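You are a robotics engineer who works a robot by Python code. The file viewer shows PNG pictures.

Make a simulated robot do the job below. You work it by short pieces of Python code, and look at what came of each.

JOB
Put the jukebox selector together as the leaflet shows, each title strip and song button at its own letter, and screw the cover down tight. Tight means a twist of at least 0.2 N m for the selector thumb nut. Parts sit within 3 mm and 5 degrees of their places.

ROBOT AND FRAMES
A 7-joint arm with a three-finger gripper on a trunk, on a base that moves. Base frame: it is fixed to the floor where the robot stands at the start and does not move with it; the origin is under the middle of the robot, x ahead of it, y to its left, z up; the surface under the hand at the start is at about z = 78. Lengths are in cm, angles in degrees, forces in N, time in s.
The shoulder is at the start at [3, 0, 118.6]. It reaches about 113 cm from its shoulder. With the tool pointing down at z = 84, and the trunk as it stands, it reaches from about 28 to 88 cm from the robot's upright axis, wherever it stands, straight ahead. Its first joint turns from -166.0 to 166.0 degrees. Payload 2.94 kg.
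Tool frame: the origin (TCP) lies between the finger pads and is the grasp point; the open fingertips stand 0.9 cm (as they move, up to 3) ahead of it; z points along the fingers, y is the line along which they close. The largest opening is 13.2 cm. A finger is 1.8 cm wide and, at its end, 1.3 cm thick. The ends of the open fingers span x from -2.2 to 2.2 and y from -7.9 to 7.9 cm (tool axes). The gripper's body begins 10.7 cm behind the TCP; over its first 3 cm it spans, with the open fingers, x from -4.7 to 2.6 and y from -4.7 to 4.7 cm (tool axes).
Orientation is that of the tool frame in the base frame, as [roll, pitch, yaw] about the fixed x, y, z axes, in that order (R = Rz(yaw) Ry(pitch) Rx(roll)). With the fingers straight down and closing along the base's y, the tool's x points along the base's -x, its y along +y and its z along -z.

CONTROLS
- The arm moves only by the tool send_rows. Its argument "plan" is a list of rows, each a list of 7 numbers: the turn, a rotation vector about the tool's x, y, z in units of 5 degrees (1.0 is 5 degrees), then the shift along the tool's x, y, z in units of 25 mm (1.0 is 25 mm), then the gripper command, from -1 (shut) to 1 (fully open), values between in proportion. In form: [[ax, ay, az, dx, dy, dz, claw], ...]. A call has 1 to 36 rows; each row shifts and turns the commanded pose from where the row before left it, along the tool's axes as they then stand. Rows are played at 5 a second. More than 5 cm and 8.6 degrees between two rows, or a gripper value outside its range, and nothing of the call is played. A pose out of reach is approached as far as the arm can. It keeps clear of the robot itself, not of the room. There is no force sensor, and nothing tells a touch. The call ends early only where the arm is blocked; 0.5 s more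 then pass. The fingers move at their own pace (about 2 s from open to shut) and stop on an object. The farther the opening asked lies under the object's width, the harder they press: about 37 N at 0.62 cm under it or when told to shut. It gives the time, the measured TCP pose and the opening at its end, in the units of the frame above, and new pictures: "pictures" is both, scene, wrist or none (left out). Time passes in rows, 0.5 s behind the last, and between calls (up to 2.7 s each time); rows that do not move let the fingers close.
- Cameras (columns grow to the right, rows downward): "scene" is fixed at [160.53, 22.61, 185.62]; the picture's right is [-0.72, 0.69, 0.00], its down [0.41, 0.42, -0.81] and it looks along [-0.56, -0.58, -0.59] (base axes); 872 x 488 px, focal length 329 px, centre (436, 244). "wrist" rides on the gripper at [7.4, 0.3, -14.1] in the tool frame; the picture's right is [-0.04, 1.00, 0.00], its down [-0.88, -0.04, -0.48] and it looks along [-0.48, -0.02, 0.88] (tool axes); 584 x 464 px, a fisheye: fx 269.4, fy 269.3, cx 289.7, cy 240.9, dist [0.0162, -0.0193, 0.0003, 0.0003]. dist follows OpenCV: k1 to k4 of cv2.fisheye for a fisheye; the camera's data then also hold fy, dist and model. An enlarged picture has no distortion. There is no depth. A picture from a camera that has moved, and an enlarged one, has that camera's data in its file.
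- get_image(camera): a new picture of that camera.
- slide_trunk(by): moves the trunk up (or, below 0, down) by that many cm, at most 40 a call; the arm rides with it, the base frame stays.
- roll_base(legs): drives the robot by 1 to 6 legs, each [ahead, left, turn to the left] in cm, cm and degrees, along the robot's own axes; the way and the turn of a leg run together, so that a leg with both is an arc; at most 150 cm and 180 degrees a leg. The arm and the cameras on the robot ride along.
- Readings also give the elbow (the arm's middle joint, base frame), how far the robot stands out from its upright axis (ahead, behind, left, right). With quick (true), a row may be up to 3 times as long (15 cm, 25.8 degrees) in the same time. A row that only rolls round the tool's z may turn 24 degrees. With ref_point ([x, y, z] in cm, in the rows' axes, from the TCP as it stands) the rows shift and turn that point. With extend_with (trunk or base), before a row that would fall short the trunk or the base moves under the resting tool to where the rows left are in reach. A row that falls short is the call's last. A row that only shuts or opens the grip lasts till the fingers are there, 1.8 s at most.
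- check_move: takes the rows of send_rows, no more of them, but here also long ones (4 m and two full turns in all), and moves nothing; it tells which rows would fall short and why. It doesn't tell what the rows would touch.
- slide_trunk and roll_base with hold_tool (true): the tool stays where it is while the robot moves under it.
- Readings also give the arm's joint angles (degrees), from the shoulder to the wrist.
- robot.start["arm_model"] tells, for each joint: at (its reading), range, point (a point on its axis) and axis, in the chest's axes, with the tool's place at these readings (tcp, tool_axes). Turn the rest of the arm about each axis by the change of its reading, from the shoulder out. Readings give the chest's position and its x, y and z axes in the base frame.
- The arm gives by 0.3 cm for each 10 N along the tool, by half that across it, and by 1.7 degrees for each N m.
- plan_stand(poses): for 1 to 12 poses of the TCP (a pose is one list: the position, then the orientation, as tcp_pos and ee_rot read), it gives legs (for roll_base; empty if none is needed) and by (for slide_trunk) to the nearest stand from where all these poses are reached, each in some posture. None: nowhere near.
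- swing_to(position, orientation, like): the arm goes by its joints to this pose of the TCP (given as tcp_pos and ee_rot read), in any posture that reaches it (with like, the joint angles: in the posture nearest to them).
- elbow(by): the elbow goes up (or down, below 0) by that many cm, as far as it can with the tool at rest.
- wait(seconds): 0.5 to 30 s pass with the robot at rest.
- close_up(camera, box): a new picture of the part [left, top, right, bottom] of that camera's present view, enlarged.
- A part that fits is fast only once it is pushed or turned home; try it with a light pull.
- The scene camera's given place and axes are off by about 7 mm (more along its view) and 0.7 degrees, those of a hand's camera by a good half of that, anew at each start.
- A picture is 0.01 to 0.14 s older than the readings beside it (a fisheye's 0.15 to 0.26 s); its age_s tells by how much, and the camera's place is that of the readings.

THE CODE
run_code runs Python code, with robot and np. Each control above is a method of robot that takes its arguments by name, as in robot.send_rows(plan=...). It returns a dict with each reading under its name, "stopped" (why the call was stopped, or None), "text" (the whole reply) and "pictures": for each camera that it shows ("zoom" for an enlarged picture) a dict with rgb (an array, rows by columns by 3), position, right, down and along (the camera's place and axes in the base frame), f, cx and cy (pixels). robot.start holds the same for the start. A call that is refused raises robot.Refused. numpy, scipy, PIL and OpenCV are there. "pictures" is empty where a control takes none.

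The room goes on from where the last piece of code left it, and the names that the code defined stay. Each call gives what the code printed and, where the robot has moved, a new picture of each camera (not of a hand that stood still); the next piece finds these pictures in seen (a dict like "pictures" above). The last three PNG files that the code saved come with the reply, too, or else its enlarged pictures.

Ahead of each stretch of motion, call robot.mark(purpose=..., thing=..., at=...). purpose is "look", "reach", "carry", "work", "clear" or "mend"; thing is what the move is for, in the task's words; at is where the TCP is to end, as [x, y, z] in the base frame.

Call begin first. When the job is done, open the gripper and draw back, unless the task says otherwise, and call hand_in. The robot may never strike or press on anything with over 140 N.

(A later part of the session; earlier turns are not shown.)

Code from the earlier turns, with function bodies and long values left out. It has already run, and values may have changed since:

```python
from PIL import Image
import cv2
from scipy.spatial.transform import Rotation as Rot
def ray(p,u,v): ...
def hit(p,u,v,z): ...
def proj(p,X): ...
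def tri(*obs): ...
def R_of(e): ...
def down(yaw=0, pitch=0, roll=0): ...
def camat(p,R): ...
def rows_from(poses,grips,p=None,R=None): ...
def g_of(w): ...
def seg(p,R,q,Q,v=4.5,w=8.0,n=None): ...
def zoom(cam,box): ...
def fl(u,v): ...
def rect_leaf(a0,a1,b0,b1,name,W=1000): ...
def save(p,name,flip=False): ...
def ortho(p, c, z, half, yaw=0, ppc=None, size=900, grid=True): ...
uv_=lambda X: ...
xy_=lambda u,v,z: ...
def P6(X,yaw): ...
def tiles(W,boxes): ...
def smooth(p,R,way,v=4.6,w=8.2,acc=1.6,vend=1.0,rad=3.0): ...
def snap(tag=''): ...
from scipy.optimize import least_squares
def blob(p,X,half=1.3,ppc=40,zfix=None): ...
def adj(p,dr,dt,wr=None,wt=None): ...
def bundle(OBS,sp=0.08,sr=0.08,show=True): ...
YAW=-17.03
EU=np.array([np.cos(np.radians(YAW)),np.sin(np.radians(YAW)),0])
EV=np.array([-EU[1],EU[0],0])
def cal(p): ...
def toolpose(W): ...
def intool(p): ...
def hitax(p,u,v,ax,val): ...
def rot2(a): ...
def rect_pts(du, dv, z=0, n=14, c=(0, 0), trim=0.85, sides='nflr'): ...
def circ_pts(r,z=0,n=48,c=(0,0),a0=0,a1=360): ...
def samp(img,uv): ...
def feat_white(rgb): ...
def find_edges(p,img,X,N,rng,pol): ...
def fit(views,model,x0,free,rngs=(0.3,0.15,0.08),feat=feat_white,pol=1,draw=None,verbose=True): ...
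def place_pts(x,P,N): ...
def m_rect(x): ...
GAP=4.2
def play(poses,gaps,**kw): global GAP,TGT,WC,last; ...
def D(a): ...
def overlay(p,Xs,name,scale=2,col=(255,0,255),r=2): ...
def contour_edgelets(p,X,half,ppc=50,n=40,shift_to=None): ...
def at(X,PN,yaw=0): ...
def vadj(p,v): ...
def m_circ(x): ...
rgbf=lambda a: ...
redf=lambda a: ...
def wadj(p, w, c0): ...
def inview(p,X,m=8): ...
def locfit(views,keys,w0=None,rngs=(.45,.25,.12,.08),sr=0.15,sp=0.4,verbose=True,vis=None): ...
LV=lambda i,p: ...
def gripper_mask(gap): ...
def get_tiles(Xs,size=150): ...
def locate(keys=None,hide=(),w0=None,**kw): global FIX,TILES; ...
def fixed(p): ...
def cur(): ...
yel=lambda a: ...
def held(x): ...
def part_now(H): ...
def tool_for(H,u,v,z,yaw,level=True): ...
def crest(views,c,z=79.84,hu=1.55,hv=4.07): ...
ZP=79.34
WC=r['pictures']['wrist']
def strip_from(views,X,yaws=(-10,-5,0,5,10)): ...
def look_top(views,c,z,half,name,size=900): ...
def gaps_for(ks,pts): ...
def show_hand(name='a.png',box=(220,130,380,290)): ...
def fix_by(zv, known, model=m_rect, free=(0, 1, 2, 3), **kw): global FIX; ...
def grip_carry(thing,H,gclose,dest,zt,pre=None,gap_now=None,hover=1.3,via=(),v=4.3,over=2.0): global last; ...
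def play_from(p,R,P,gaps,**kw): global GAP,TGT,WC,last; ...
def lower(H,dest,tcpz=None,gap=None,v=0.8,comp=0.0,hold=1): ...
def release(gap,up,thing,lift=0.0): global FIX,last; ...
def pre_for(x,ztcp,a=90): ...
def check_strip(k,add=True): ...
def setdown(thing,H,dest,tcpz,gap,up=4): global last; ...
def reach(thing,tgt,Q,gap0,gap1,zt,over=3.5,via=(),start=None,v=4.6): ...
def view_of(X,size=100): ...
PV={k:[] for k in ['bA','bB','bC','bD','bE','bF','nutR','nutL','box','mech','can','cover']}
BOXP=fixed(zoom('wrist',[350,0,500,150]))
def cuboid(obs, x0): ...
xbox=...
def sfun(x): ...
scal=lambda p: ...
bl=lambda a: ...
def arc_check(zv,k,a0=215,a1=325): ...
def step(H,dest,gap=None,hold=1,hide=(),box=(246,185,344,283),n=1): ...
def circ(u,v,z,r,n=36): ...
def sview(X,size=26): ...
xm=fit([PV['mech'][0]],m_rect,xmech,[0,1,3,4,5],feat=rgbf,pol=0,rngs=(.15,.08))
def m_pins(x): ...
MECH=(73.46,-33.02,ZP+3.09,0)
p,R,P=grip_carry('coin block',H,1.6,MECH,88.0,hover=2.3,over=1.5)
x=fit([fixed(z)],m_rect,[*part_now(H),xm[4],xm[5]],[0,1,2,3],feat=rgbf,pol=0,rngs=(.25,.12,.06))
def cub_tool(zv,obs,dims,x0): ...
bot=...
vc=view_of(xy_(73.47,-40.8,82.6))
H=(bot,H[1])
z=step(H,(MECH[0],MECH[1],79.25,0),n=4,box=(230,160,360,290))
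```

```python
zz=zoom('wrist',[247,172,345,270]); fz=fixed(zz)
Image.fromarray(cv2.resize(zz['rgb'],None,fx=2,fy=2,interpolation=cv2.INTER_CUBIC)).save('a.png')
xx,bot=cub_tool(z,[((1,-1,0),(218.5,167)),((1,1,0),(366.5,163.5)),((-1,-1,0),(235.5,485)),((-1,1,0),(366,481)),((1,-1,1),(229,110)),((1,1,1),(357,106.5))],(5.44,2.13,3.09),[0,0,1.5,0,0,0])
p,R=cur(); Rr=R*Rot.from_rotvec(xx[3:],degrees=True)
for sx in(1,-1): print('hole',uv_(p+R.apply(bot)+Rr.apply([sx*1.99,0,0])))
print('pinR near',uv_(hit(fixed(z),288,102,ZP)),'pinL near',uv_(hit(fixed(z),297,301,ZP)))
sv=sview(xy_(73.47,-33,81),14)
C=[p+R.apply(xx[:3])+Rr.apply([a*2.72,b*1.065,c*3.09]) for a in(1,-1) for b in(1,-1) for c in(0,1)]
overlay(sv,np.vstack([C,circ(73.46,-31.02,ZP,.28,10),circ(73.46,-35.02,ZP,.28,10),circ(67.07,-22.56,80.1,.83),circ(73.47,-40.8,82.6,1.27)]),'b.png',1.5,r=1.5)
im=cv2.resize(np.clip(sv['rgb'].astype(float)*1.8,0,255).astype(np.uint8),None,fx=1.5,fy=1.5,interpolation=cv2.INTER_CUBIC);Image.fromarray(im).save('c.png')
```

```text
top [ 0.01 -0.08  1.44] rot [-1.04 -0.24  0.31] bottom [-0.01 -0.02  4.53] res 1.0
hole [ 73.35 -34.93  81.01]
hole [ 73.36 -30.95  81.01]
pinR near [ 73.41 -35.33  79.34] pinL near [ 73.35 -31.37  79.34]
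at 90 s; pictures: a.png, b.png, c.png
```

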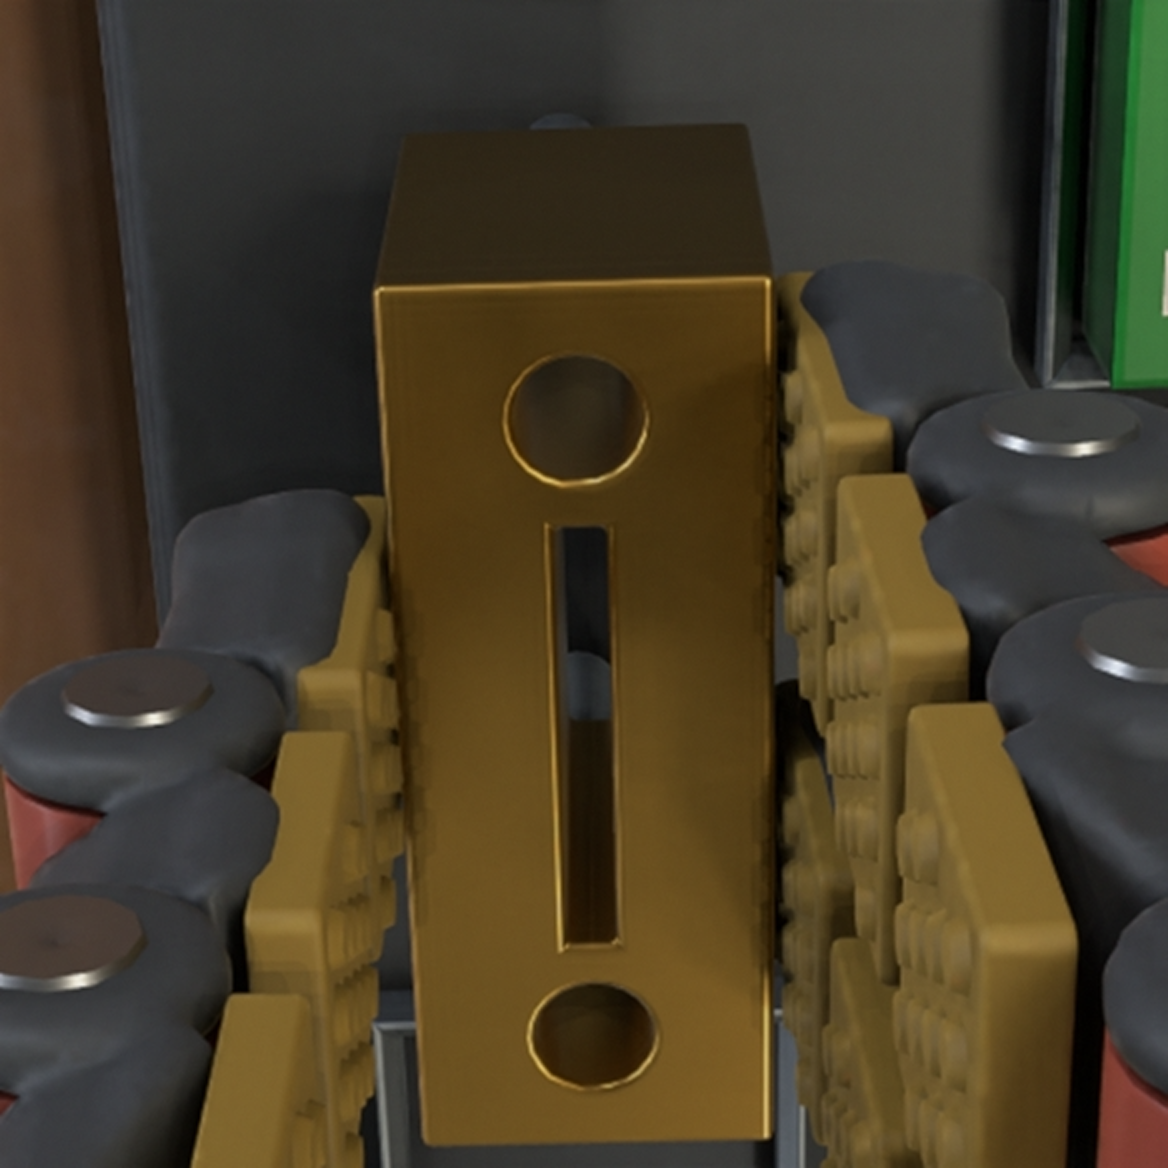

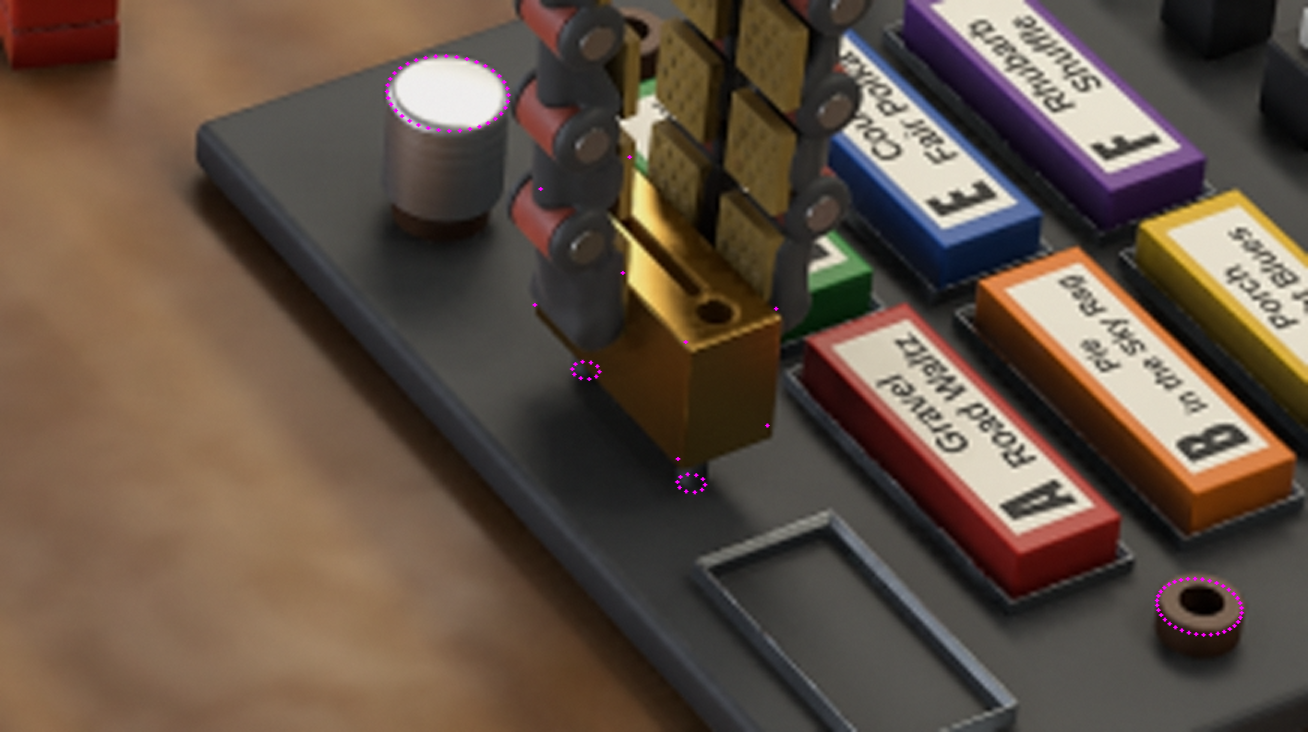

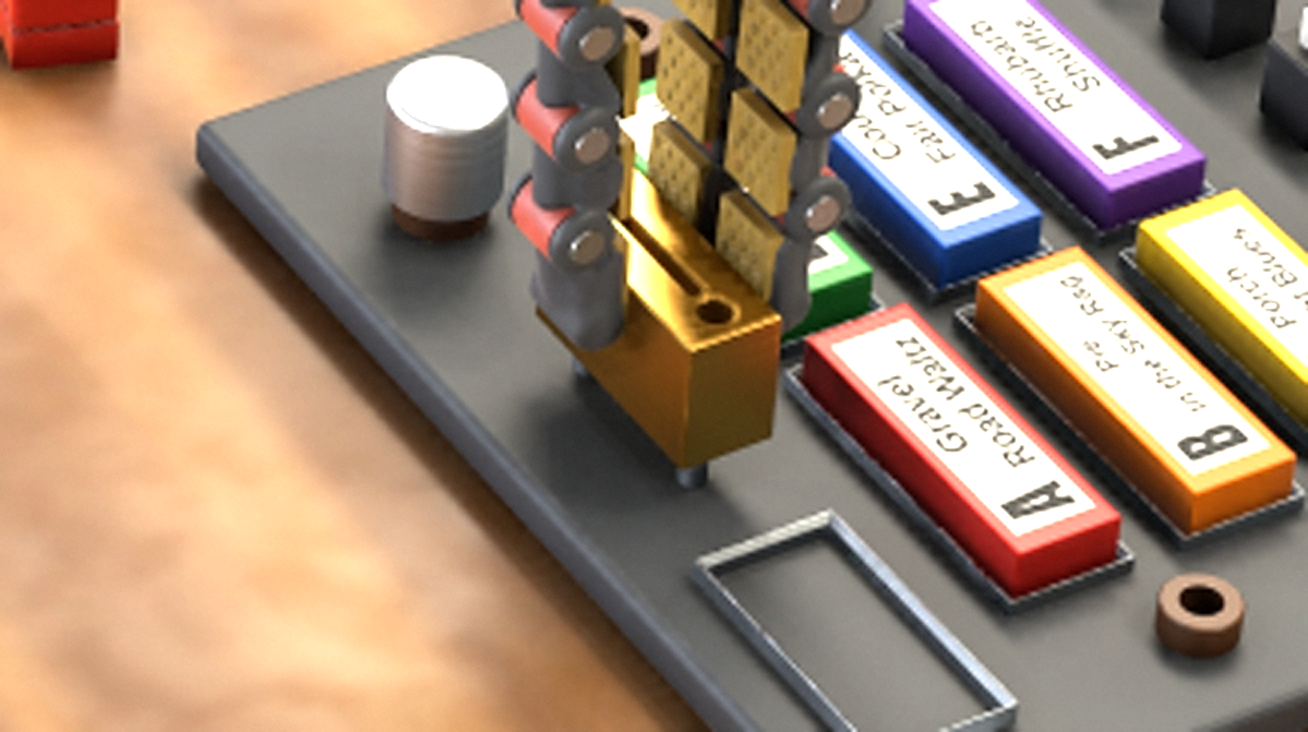

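```python
def s15(u,v,s=1.5): return ((u+.5)/s-.5,(v+.5)/s-.5)
obs=[(fz,(1,-1,1),s15(375,288,2)),(fz,(-1,-1,1),s15(771,278,2)),(fz,(1,1,1),s15(423,1145,2)),(fz,(-1,1,1),s15(771,1140,2)),(fz,(1,-1,0),s15(402,135,2)),(fz,(-1,-1,0),s15(747,124,2)),
(sv,(1,1,1),s15(693,350)),(sv,(-1,1,1),s15(781,317)),(sv,(1,1,0),s15(685,468)),(sv,(-1,1,0),s15(772,436)),(sv,(1,-1,0),s15(537,313))]
def fun(x):
    Rr=Rot.from_euler('z',YAW,degrees=True)*Rot.from_rotvec(x[3:6],degrees=True)
    return np.concatenate([(proj(p,xy_(*x[:3])+Rr.apply([s[0]*x[6]/2,s[1]*x[7]/2,s[2]*x[8]]))-uv) for p,s,uv in obs])
s=least_squares(fun,[73.4,-33,80.8,0,0,0,2.13,5.44,3.09]); print(s.x,s.fun.round(1))
p,R=cur(); print('bottom in tool',R.inv().apply(xy_(*s.x[:3])-p))
BM=s.x.copy()
```

```text
[ 73.35 -32.85  80.83   0.08   1.65   0.12   2.14   5.52   3.1 ] [-0.8  0.3  0.1 -0.8  2.   1.2  0.6  0.3  1.7  0.5 -0.1  0.3 -3.1  1.3 -1.4  0.5 -2.5  0.7 -0.8 -0.8 -1.4  0.2]
bottom in tool [-0.1  -0.02  4.72]
at 90 s; pictures: none, as the robot has not moved
```

```python
H=(np.array([-0.10,-0.03,4.72]),H[1])
MECH=(73.44,-33.05,ZP,0)
q,Q=tool_for(H,MECH[0],MECH[1],81.05,0)
robot.mark(purpose='mend',thing='coin block',at=(q-[0,0,1.7]).tolist())
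p,R=TGT
P=[(p+[0,0,.9],R),(np.r_[p[:2],q[2]],R),(q,Q),(q,Q)]
play_from(p,R,P,1.6)
locate()
z=show_hand(box=(230,160,360,290)); print(part_now(H)-[*MECH[:2],80.8,0])
sv=sview(xy_(73.47,-33,81),14)
def mech_over():
    p,R=cur(); Rr=R*H[1]
    C=[p+R.apply(H[0])+Rr.apply([a*1.07,b*2.76,c*3.1]) for a in(1,-1) for b in(1,-1) for c in(0,1)]
    s2=dict(sv); s2['rgb']=np.clip(sv['rgb'].astype(float)*1.6,0,255).astype(np.uint8)
    overlay(s2,np.vstack([C,circ(73.46,-31.02,ZP,.28,10),circ(73.46,-35.02,ZP,.28,10)]),'b.png',1.5,r=1.5)
    overlay(fixed(z),np.vstack([C,circ(73.44,-31.05,ZP,.28,12),circ(73.44,-35.05,ZP,.28,12)]),'a.png',1.5,r=1.2)
mech_over()
```

```text
t 91.5 uvz [ 73.11 -32.97  85.46] err cam [-0.3   0.18 -0.31] rerr [-0.03  0.41 -0.09] gap 2.18 stopped None j [33.3, 23.0, 38.8, 88.7, -0.3, 29.5, -106.1]
loc rot [-0.11 -0.23 -0.06] shift uvz [ 0.04 -0.12 -0.  ] {'lampR': '32/32', 'sA': '23/24', 'sB': '17/17', 'sC': '21/22', 'sD': '16/18', 'sE': '19/21', 'sF': '14/19', 'lC': '38/38', 'lB': '19/19', 'lF': '39/40', 'lE': '40/40', 'lD': '39/39'}
 true uvz [ 73.22 -33.1   85.45] vs target [-0.19  0.05 -0.32] tilt/yaw [-0.19  0.13 -0.15]
[-0.2   0.04 -0.07 -0.15]
at 91 s; pictures: scene, wrist, b.png, a.png
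```

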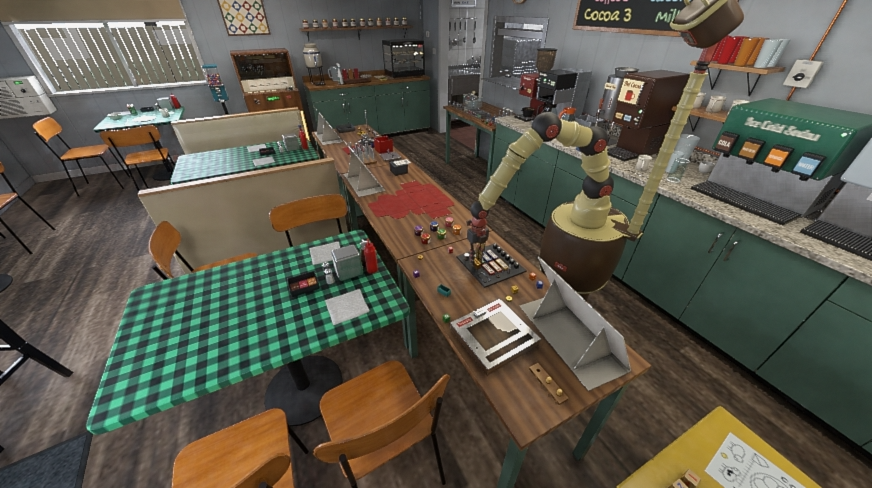

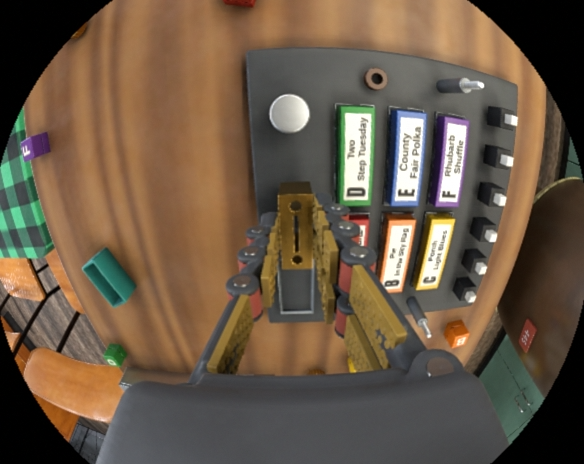

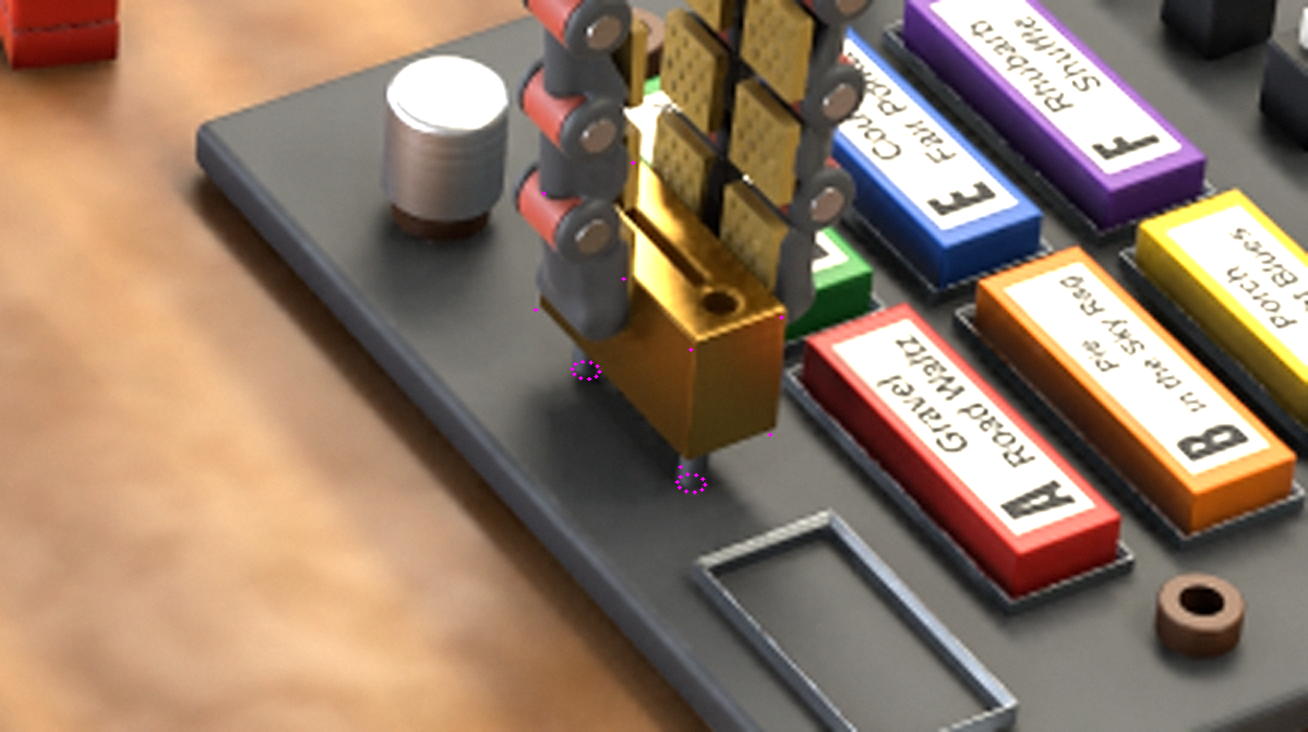

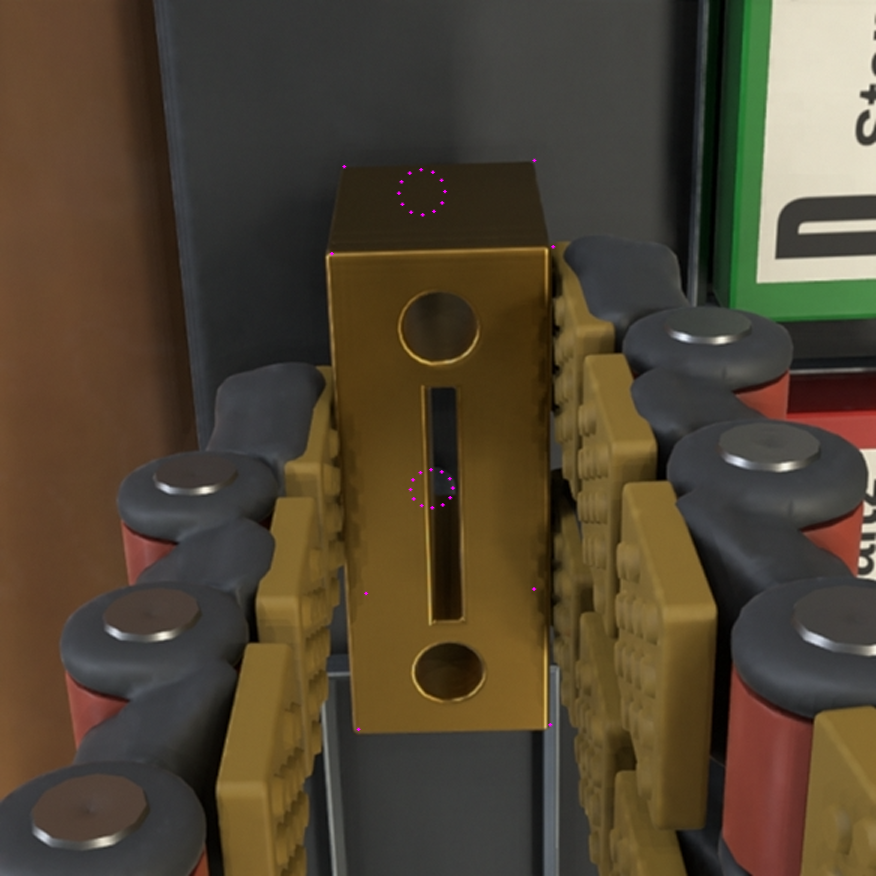

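```python
def nudge(du,dv,dz,rows=1,gap=None,dyaw=0,level=False):
    p,R=cur(); q=p+du*EU+dv*EV+np.array([0,0,dz])
    Q=Rot.from_euler('z',dyaw,degrees=True)*R
    if level:
        x=Q.apply([-1,0,0]); Q=down(np.degrees(np.arctan2(x[1],x[0])))
    P=seg(p,R,q,Q,n=rows)
    play(P+[P[-1]],GAP if gap is None else gap)
p,R=cur()
q=p+0.2*EU
play([(q+[0,0,.0],R),(q+[0,0,-.25],R),(q+[0,0,-.5],R),(q+[0,0,-.5],R)],1.6)
locate()
z=show_hand(box=(230,160,360,290)); print(part_now(H)-[*MECH[:2],80.8,0])
sv=sview(xy_(73.47,-33,81),14); mech_over()
```

```text
t 92.6 uvz [ 73.34 -32.95  85.17] err cam [-0.08  0.15  0.23] read [ 0.13 -0.1   0.37] rerr [0.11 0.07 0.2 ] [0.04 0.16 0.06] gap 2.18 stopped None j [33.2, 23.5, 38.9, 88.3, -0.3, 29.3, -106.1]
loc rot [-0.05 -0.12 -0.16] shift uvz [-0.05 -0.26 -0.07] {'lampR': '31/32', 'sA': '24/24', 'sB': '22/23', 'sC': '18/19', 'sD': '17/19', 'sE': '21/24', 'sF': '15/18', 'lC': '38/39', 'lB': '19/19', 'lF': '40/40', 'lE': '40/40', 'lD': '40/40'}
 true uvz [ 73.34 -33.21  85.1 ] vs target [-0.08 -0.11  0.15] tilt/yaw [ 0.07 -0.03  0.04]
[-0.07 -0.07 -0.42 -0.11]
at 93 s; pictures: scene, wrist, b.png, a.png
```

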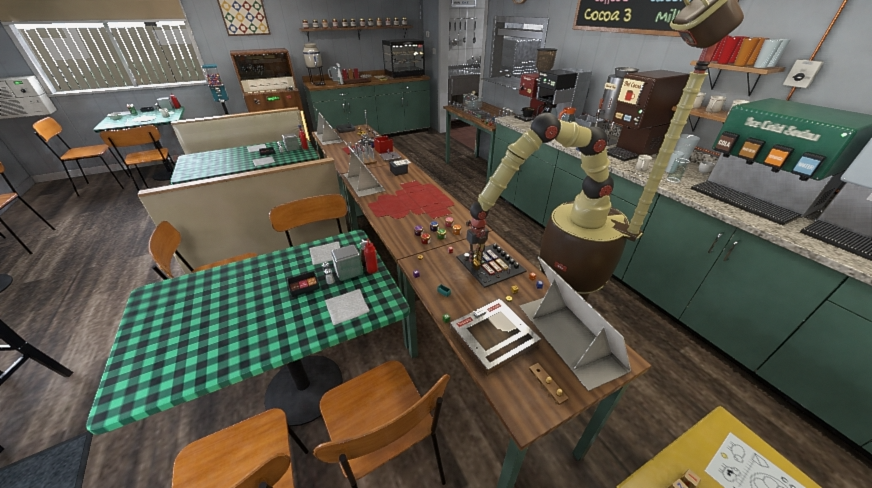

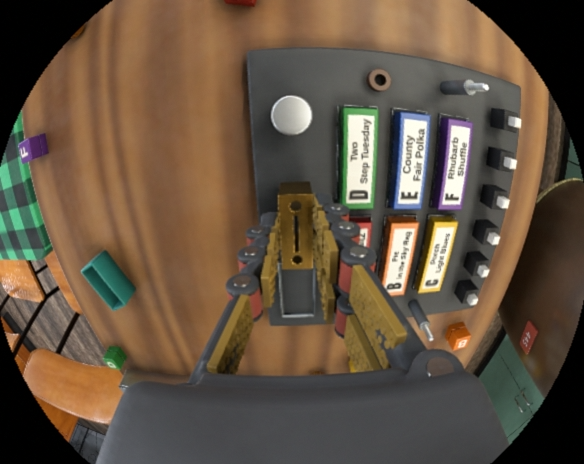

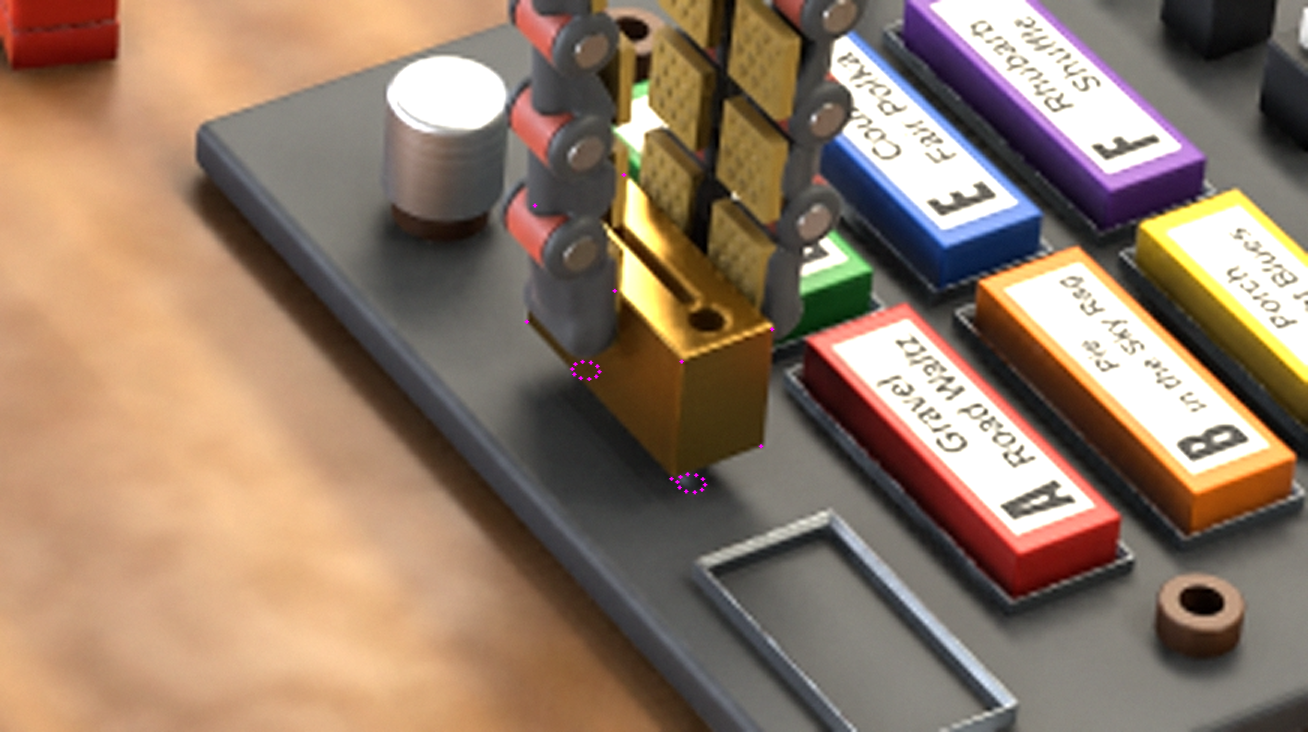

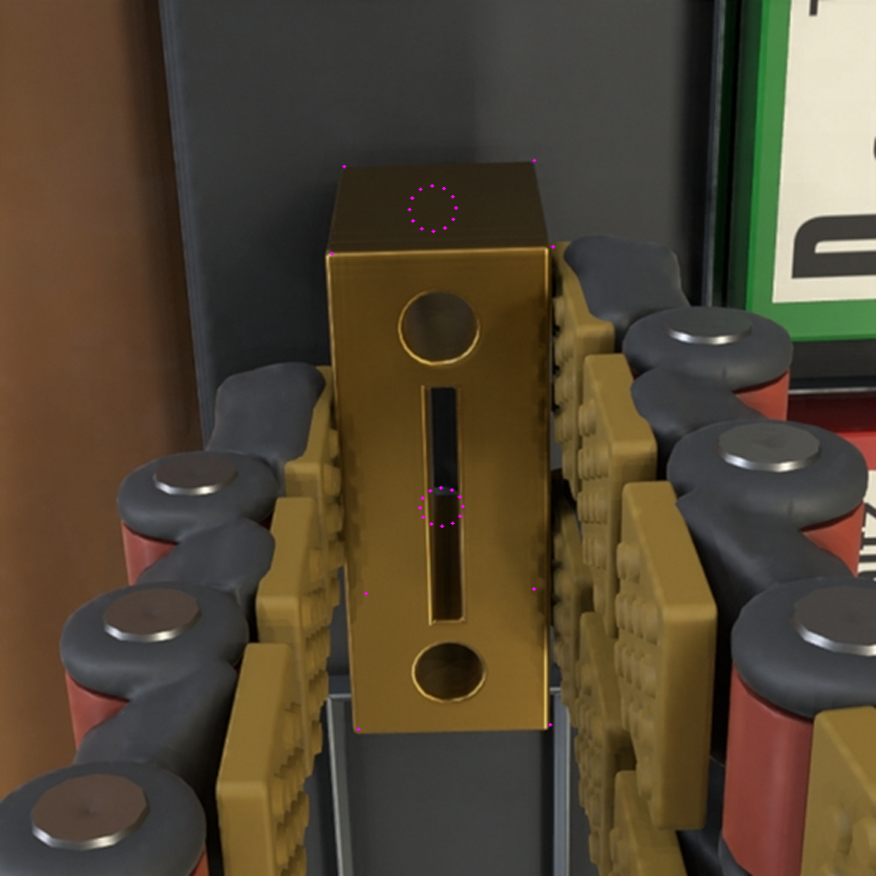

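```python
robot.mark(purpose='carry',thing='coin block',at=(cur()[0]-[0,0,1.1]).tolist())
nudge(0.04,0.04,-1.15,rows=3)
locate()
z=show_hand(box=(230,160,360,290)); print(part_now(H)-[*MECH[:2],ZP,0])
sv=sview(xy_(73.47,-33,81),14); mech_over()
```

```text
t 93.5 uvz [ 73.44 -32.95  84.13] err cam [0.06 0.22 0.17] read [ 0.2  -0.08  0.33] rerr [0.09 0.22 0.05] [-0.01  0.21 -0.08] gap 2.18 stopped None j [33.2, 24.7, 39.2, 87.6, -0.4, 28.6, -105.8]
loc rot [-0.08 -0.13 -0.12] shift uvz [-0.14 -0.21  0.1 ] {'lampR': '31/32', 'sA': '22/22', 'sB': '19/20', 'sC': '16/18', 'sD': '16/18', 'sE': '24/24', 'sF': '19/23', 'lC': '39/39', 'lB': '19/19', 'lF': '40/40', 'lE': '40/40', 'lD': '39/39'}
 true uvz [ 73.36 -33.17  84.22] vs target [-0.03 -0.    0.27] tilt/yaw [-0.01  0.09 -0.07]
[-0.07 -0.03  0.16 -0.18]
at 94 s; pictures: scene, wrist, b.png, a.png
```

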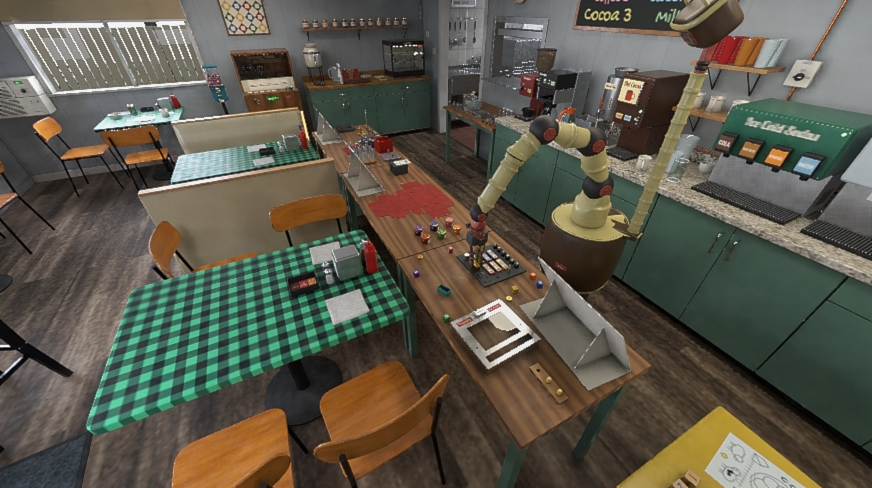

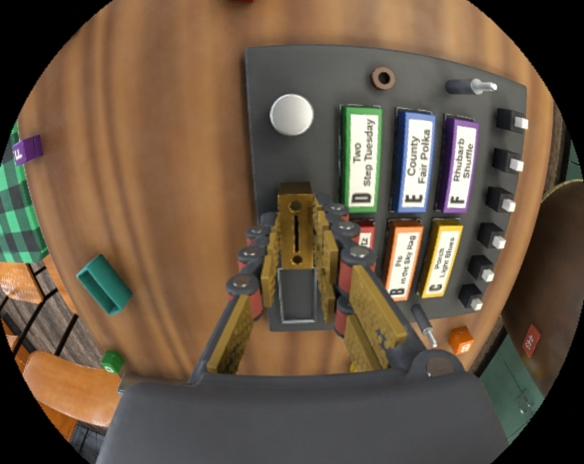

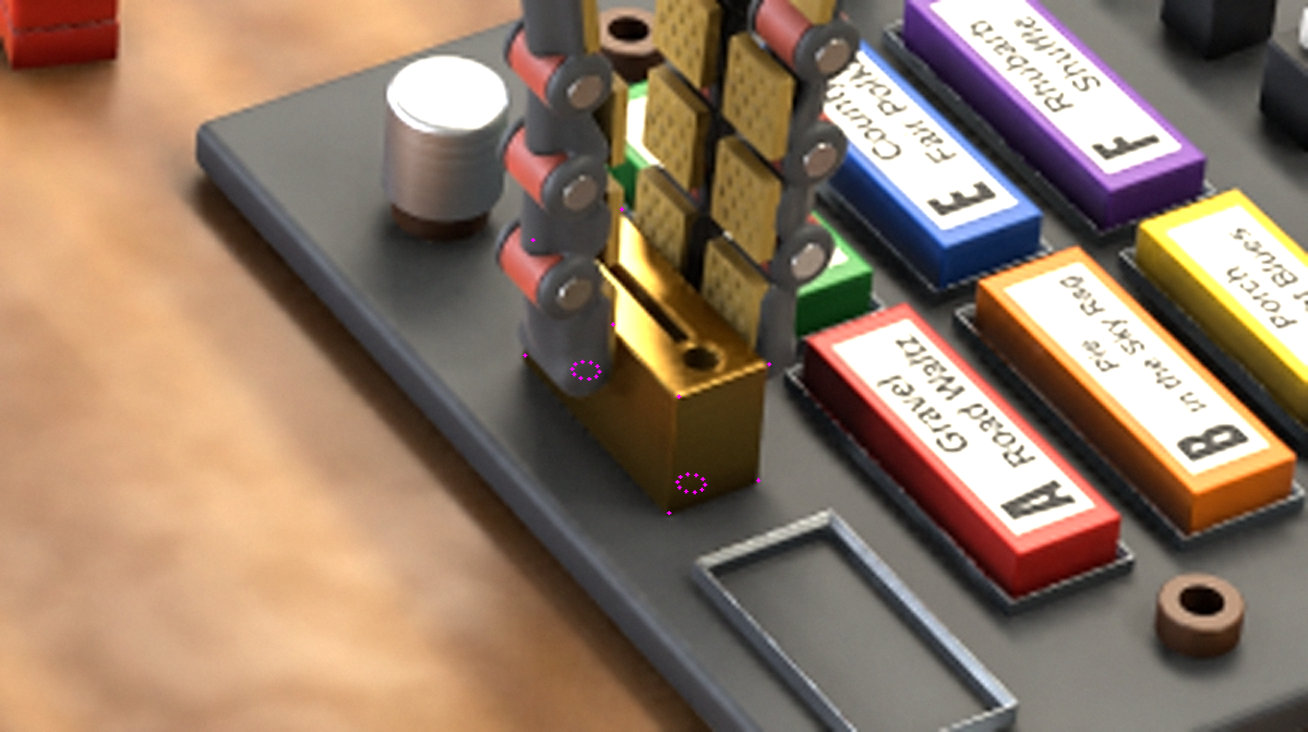

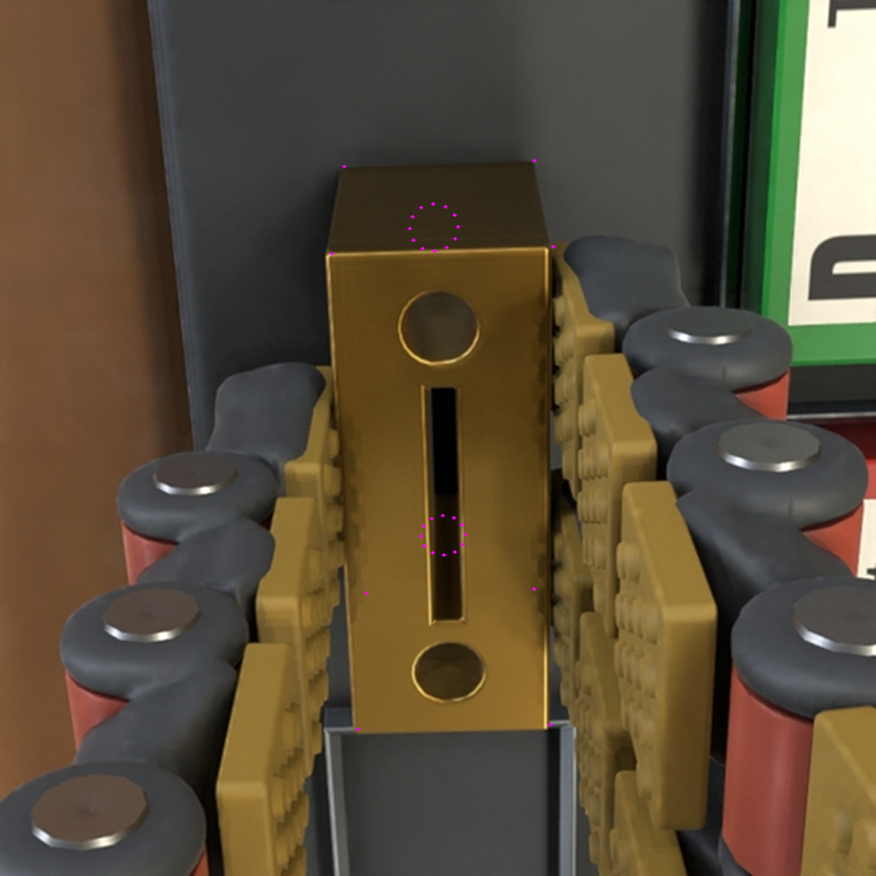

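```python
b1=PV['box'][1]
look_top([PV['box'][0],b1],xbox[:2],xbox[2],4.5,'b.png',600)
gr=lambda a:(a[...,1].astype(np.float32)-a[...,0])
xb=fit([b1],lambda x:place_pts(x,*rect_pts(x[4],x[5],sides='fr',trim=.75)),[94.15,-26.2,81.07,23.6,2.7,5.85],[0,1,3],feat=gr,pol=1,rngs=(.3,.15,.08))
p,R=cur(); q=p-[0,0,.2]
last=robot.send_rows(plan=rows_from([(q,R),(q,R)],[g_of(1.6)]*2)); print(last['tcp_pos'])
robot.mark(purpose='clear',thing='coin block',at=(q+[0,0,4]).tolist())
last=robot.send_rows(plan=[[0,0,0,0,0,0,g_of(3.2)]]); print(last['finger_gap'])
tgt=xy_(94.15,-26.2,83.1)
reach('coin box',tgt,D(90+23.6),3.2,4.3,87.5,start=(q-[0,0,.15],R))
z=show_hand(box=(230,160,360,290))
save(sview(xy_(73.47,-33,81),14),'c.png')
```

```text
fit [ 94.43 -25.88  81.07  24.27   2.7    5.85] med res 0.08 inl 13 / 14
[60.61, -53.34, 84.27]
3.19
t 97.2 uvz [ 94.06 -25.9   83.04] err cam [-0.09  0.3  -0.06] rerr [0.26 0.3  0.22] gap 4.37 stopped None j [23.5, 50.9, 24.4, 56.7, 0.3, 48.0, -120.3]
at 97 s; pictures: scene, wrist, b.png, a.png, c.png
```

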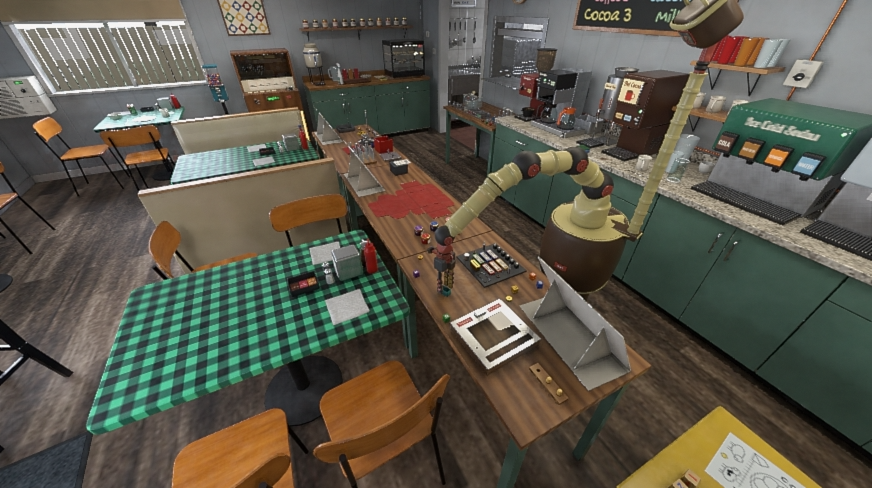

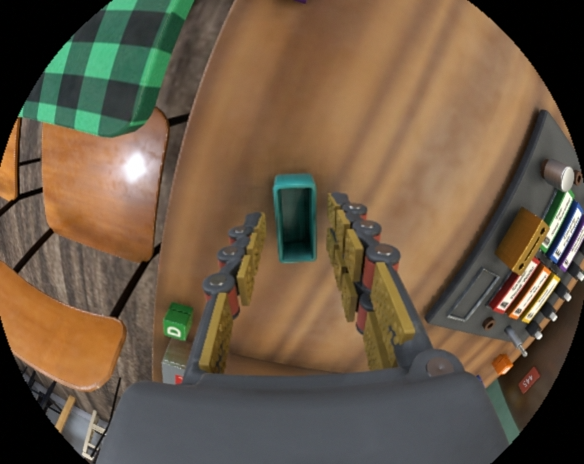

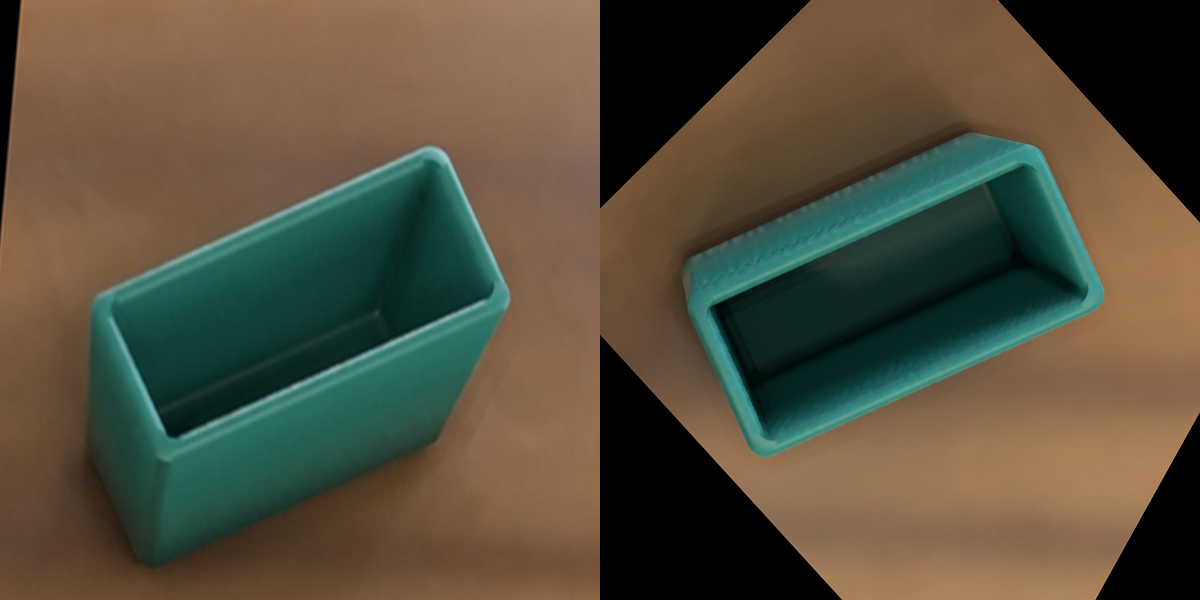

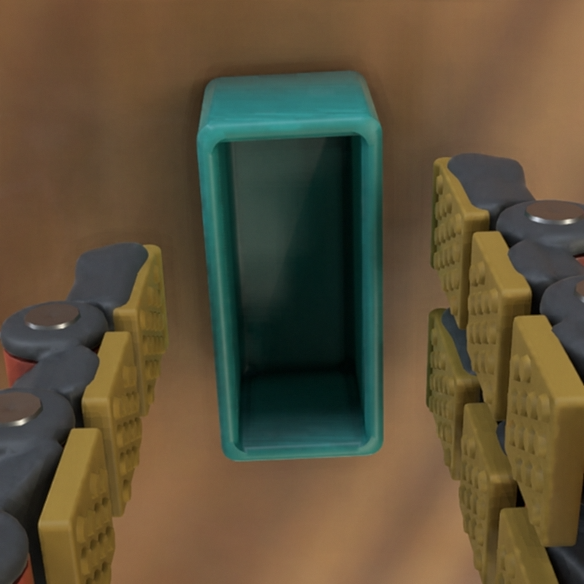

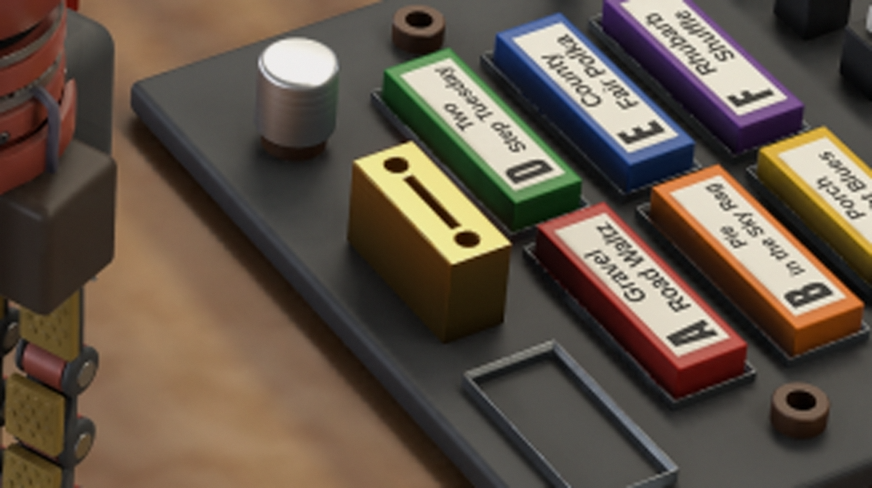

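```python
def m_boxsil(x):
    a=rect_pts(x[4],x[5],z=-0.08,sides='nfl',trim=.7); b=rect_pts(x[4],x[5]-.04,z=-x[6]+0.05,sides='r',trim=.6)
    return place_pts(x,np.vstack([a[0],b[0]]),np.vstack([a[1],b[1]]))
FIX=None
c=uv_(hit(cal(z),296,303,81.0))
x=fit([cal(z)],m_boxsil,[*c,24,2.8,5.97,2.95],[0,1,2,3],feat=gr,pol=1,rngs=(.3,.15,.08),draw='b.png')
print(held(x)[0],uv_(cur()[0]))
x2=fit([cal(z)],m_boxsil,x,[0,1,2,3,6],feat=gr,pol=1,rngs=(.15,.08))
FIX=(id(WC),np.r_[0,0,0,xy_(94.08,-26.13,81.05)-xy_(*x[:3])],cal(WC)['position']); x[:3]=[94.08,-26.13,81.05]
print(uv_(cur()[0]))
crest([BOXP],(73.5,-25.25),79.7,hu=1.68,hv=3.27)
```

```text
fit [ 94.17 -26.01  80.75  24.4    2.8    5.97   2.95] med res 0.34 inl 56 / 56
[ 0.16 -0.07  2.29] [ 94.06 -25.9   83.04]
fit [ 94.14 -25.94  80.63  24.4    2.8    5.97   3.17] med res 0.16 inl 56 / 56
[ 93.96 -26.02  83.34]
[ 73.34 -25.26  79.7 ] 3.4 6.55
at 97 s; pictures: b.png
```

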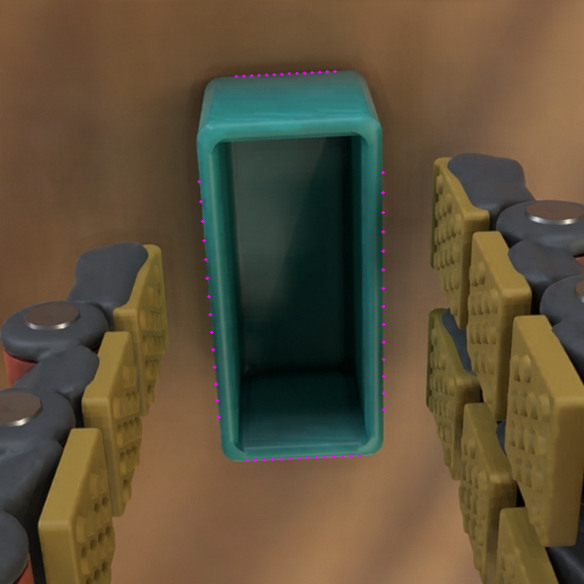

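```python
pre,H=pre_for(x,82.75)
BOX=(73.47,-25.26,ZP+2.95,0)
p,R,P=grip_carry('coin box',H,2.35,BOX,87.5,pre=pre,hover=1.3,over=1.5,via=[(xy_(80,-24.8,87.5),D(90))])
play_from(p,R,P+[P[-1]],2.35)
locate(hide=['lampL'])
z=show_hand(box=(230,160,360,290))
x=fit([fixed(z)],m_boxsil,[*part_now(H),2.8,5.97,2.95],[0,1,2,3],feat=gr,pol=1,rngs=(.3,.15,.08),draw='b.png'); print(held(x)[0])
save(sview(xy_(73.47,-26,81),14),'c.png')
```

```text
gap after closing 2.81
t 101.4 uvz [ 73.69 -25.22  84.65] err cam [ 0.22  0.04 -0.64] rerr [-0.    0.16  0.23] gap 2.81 stopped None j [25.1, 22.1, 40.2, 89.9, 0.1, 27.6, -98.2]
loc rot [-0.09 -0.14 -0.16] shift uvz [-0.02 -0.1   0.6 ] {'sA': '20/22', 'sB': '19/21', 'sC': '17/19', 'sD': '18/18', 'sE': '21/21', 'sF': '20/21', 'lC': '40/40', 'lB': '34/34', 'lF': '37/40', 'lA': '31/31', 'lE': '40/40', 'lD': '40/40'}
 true uvz [ 73.74 -25.34  85.24] vs target [ 0.27 -0.08 -0.05] tilt/yaw [-0.09 -0.01  0.06]
fit [ 73.8  -25.31  83.84  -0.09   2.8    5.97   2.95] med res 0.28 inl 43 / 52
[-0.03 -0.07  1.4 ]
at 101 s; pictures: scene, wrist, a.png, b.png, c.png
```

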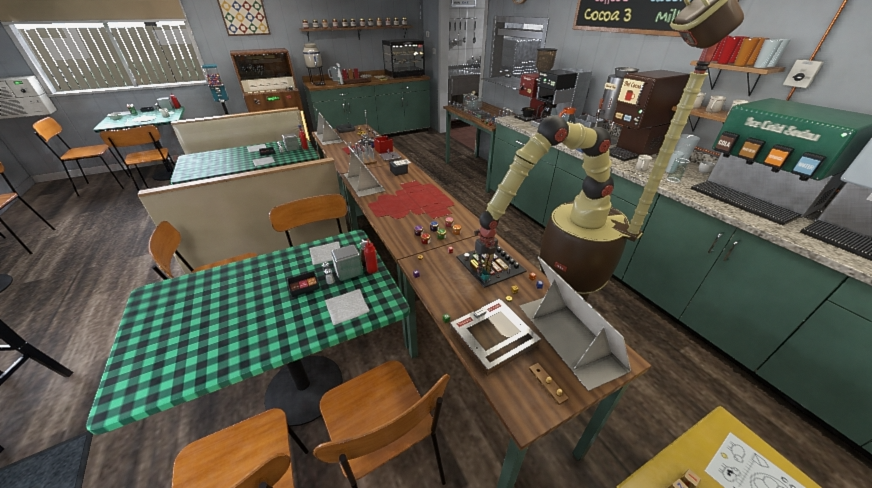

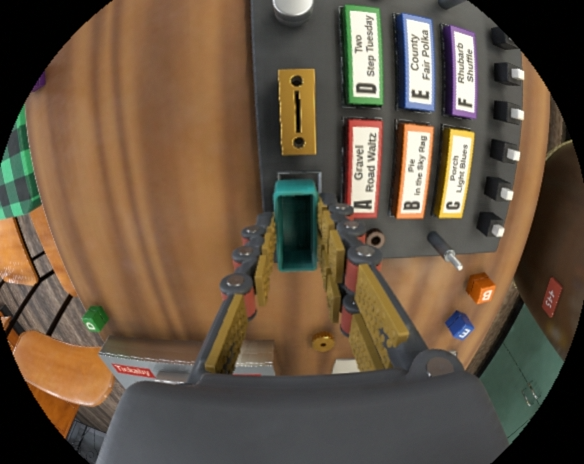

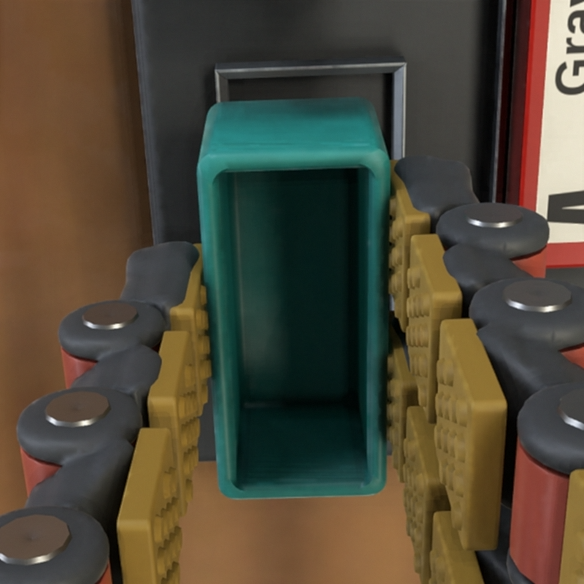

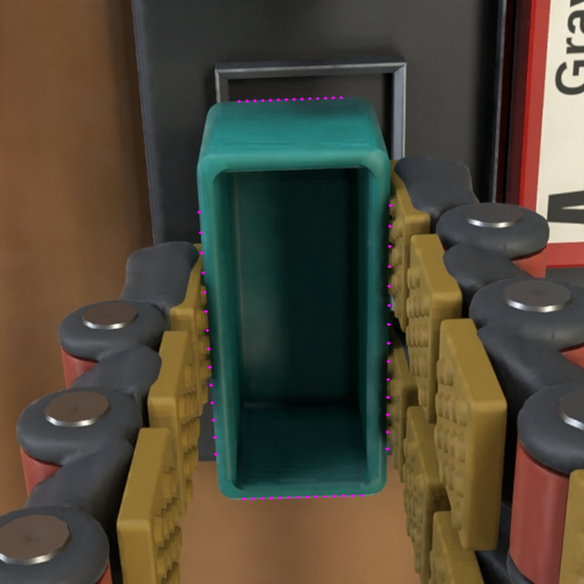

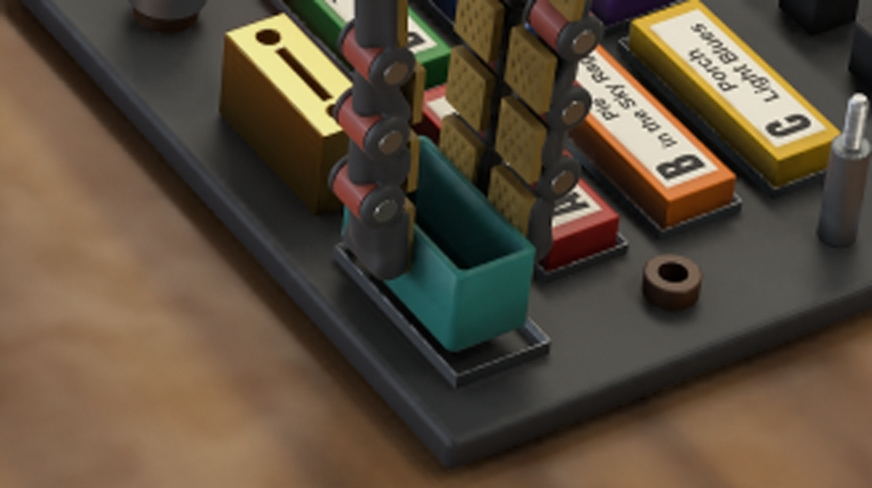

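```python
H=held(x); H=(H[0]+[-0.04,0,0.08],H[1])
PV['bB'].append(view_of(xy_(52.2,-15.3,80.8)));PV['bE'].append(view_of(xy_(53.2,-9,80.8)));PV['nutL'].append(view_of(xy_(71.8,-10,79)))
lower(H,(BOX[0],BOX[1],79.8+2.95,0),comp=0.1)
locate(hide=['lampL'])
z=show_hand(box=(230,160,360,290)); print(part_now(H)-BOX)
sv=sview(xy_(73.47,-26,81),14)
p,R=cur(); Rr=R*H[1]
C=[p+R.apply(H[0])+Rr.apply([a*1.39,b*2.98,-c*2.95]) for a in(1,-1) for b in(1,-1) for c in(0,1)]
K=[xy_(BOX[0]+a*1.68,BOX[1]+b*3.27,79.7) for a in(1,-1) for b in(1,-1)]
overlay(sv,np.vstack([C,K]),'b.png',1.5,r=1.5); overlay(fixed(z),np.vstack([C,K]),'a.png',1.5,r=1.5)
```

```text
t 102.0 uvz [ 73.31 -25.14  83.82] err cam [-0.09  0.19 -0.31] read [ 0.1   0.1  -0.28] rerr [-0.    0.04 -0.04] [ 0.03  0.1  -0.02] gap 2.81 stopped None j [25.2, 22.8, 40.8, 89.8, 0.2, 26.4, -98.4]
loc rot [-0.06 -0.11 -0.03] shift uvz [ 0.07 -0.17  0.28] {'sA': '19/23', 'sB': '20/22', 'sC': '17/19', 'sD': '18/18', 'sE': '21/22', 'sF': '13/19', 'lC': '40/40', 'lB': '38/40', 'lF': '37/40', 'lA': '29/29', 'lE': '40/40', 'lD': '40/40'}
 true uvz [ 73.41 -25.32  84.1 ] vs target [ 0.01  0.01 -0.03] tilt/yaw [-0.04 -0.08 -0.06]
[ 0.01  0.01  0.33 -0.06]
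at 102 s; pictures: scene, wrist, b.png, a.png
```

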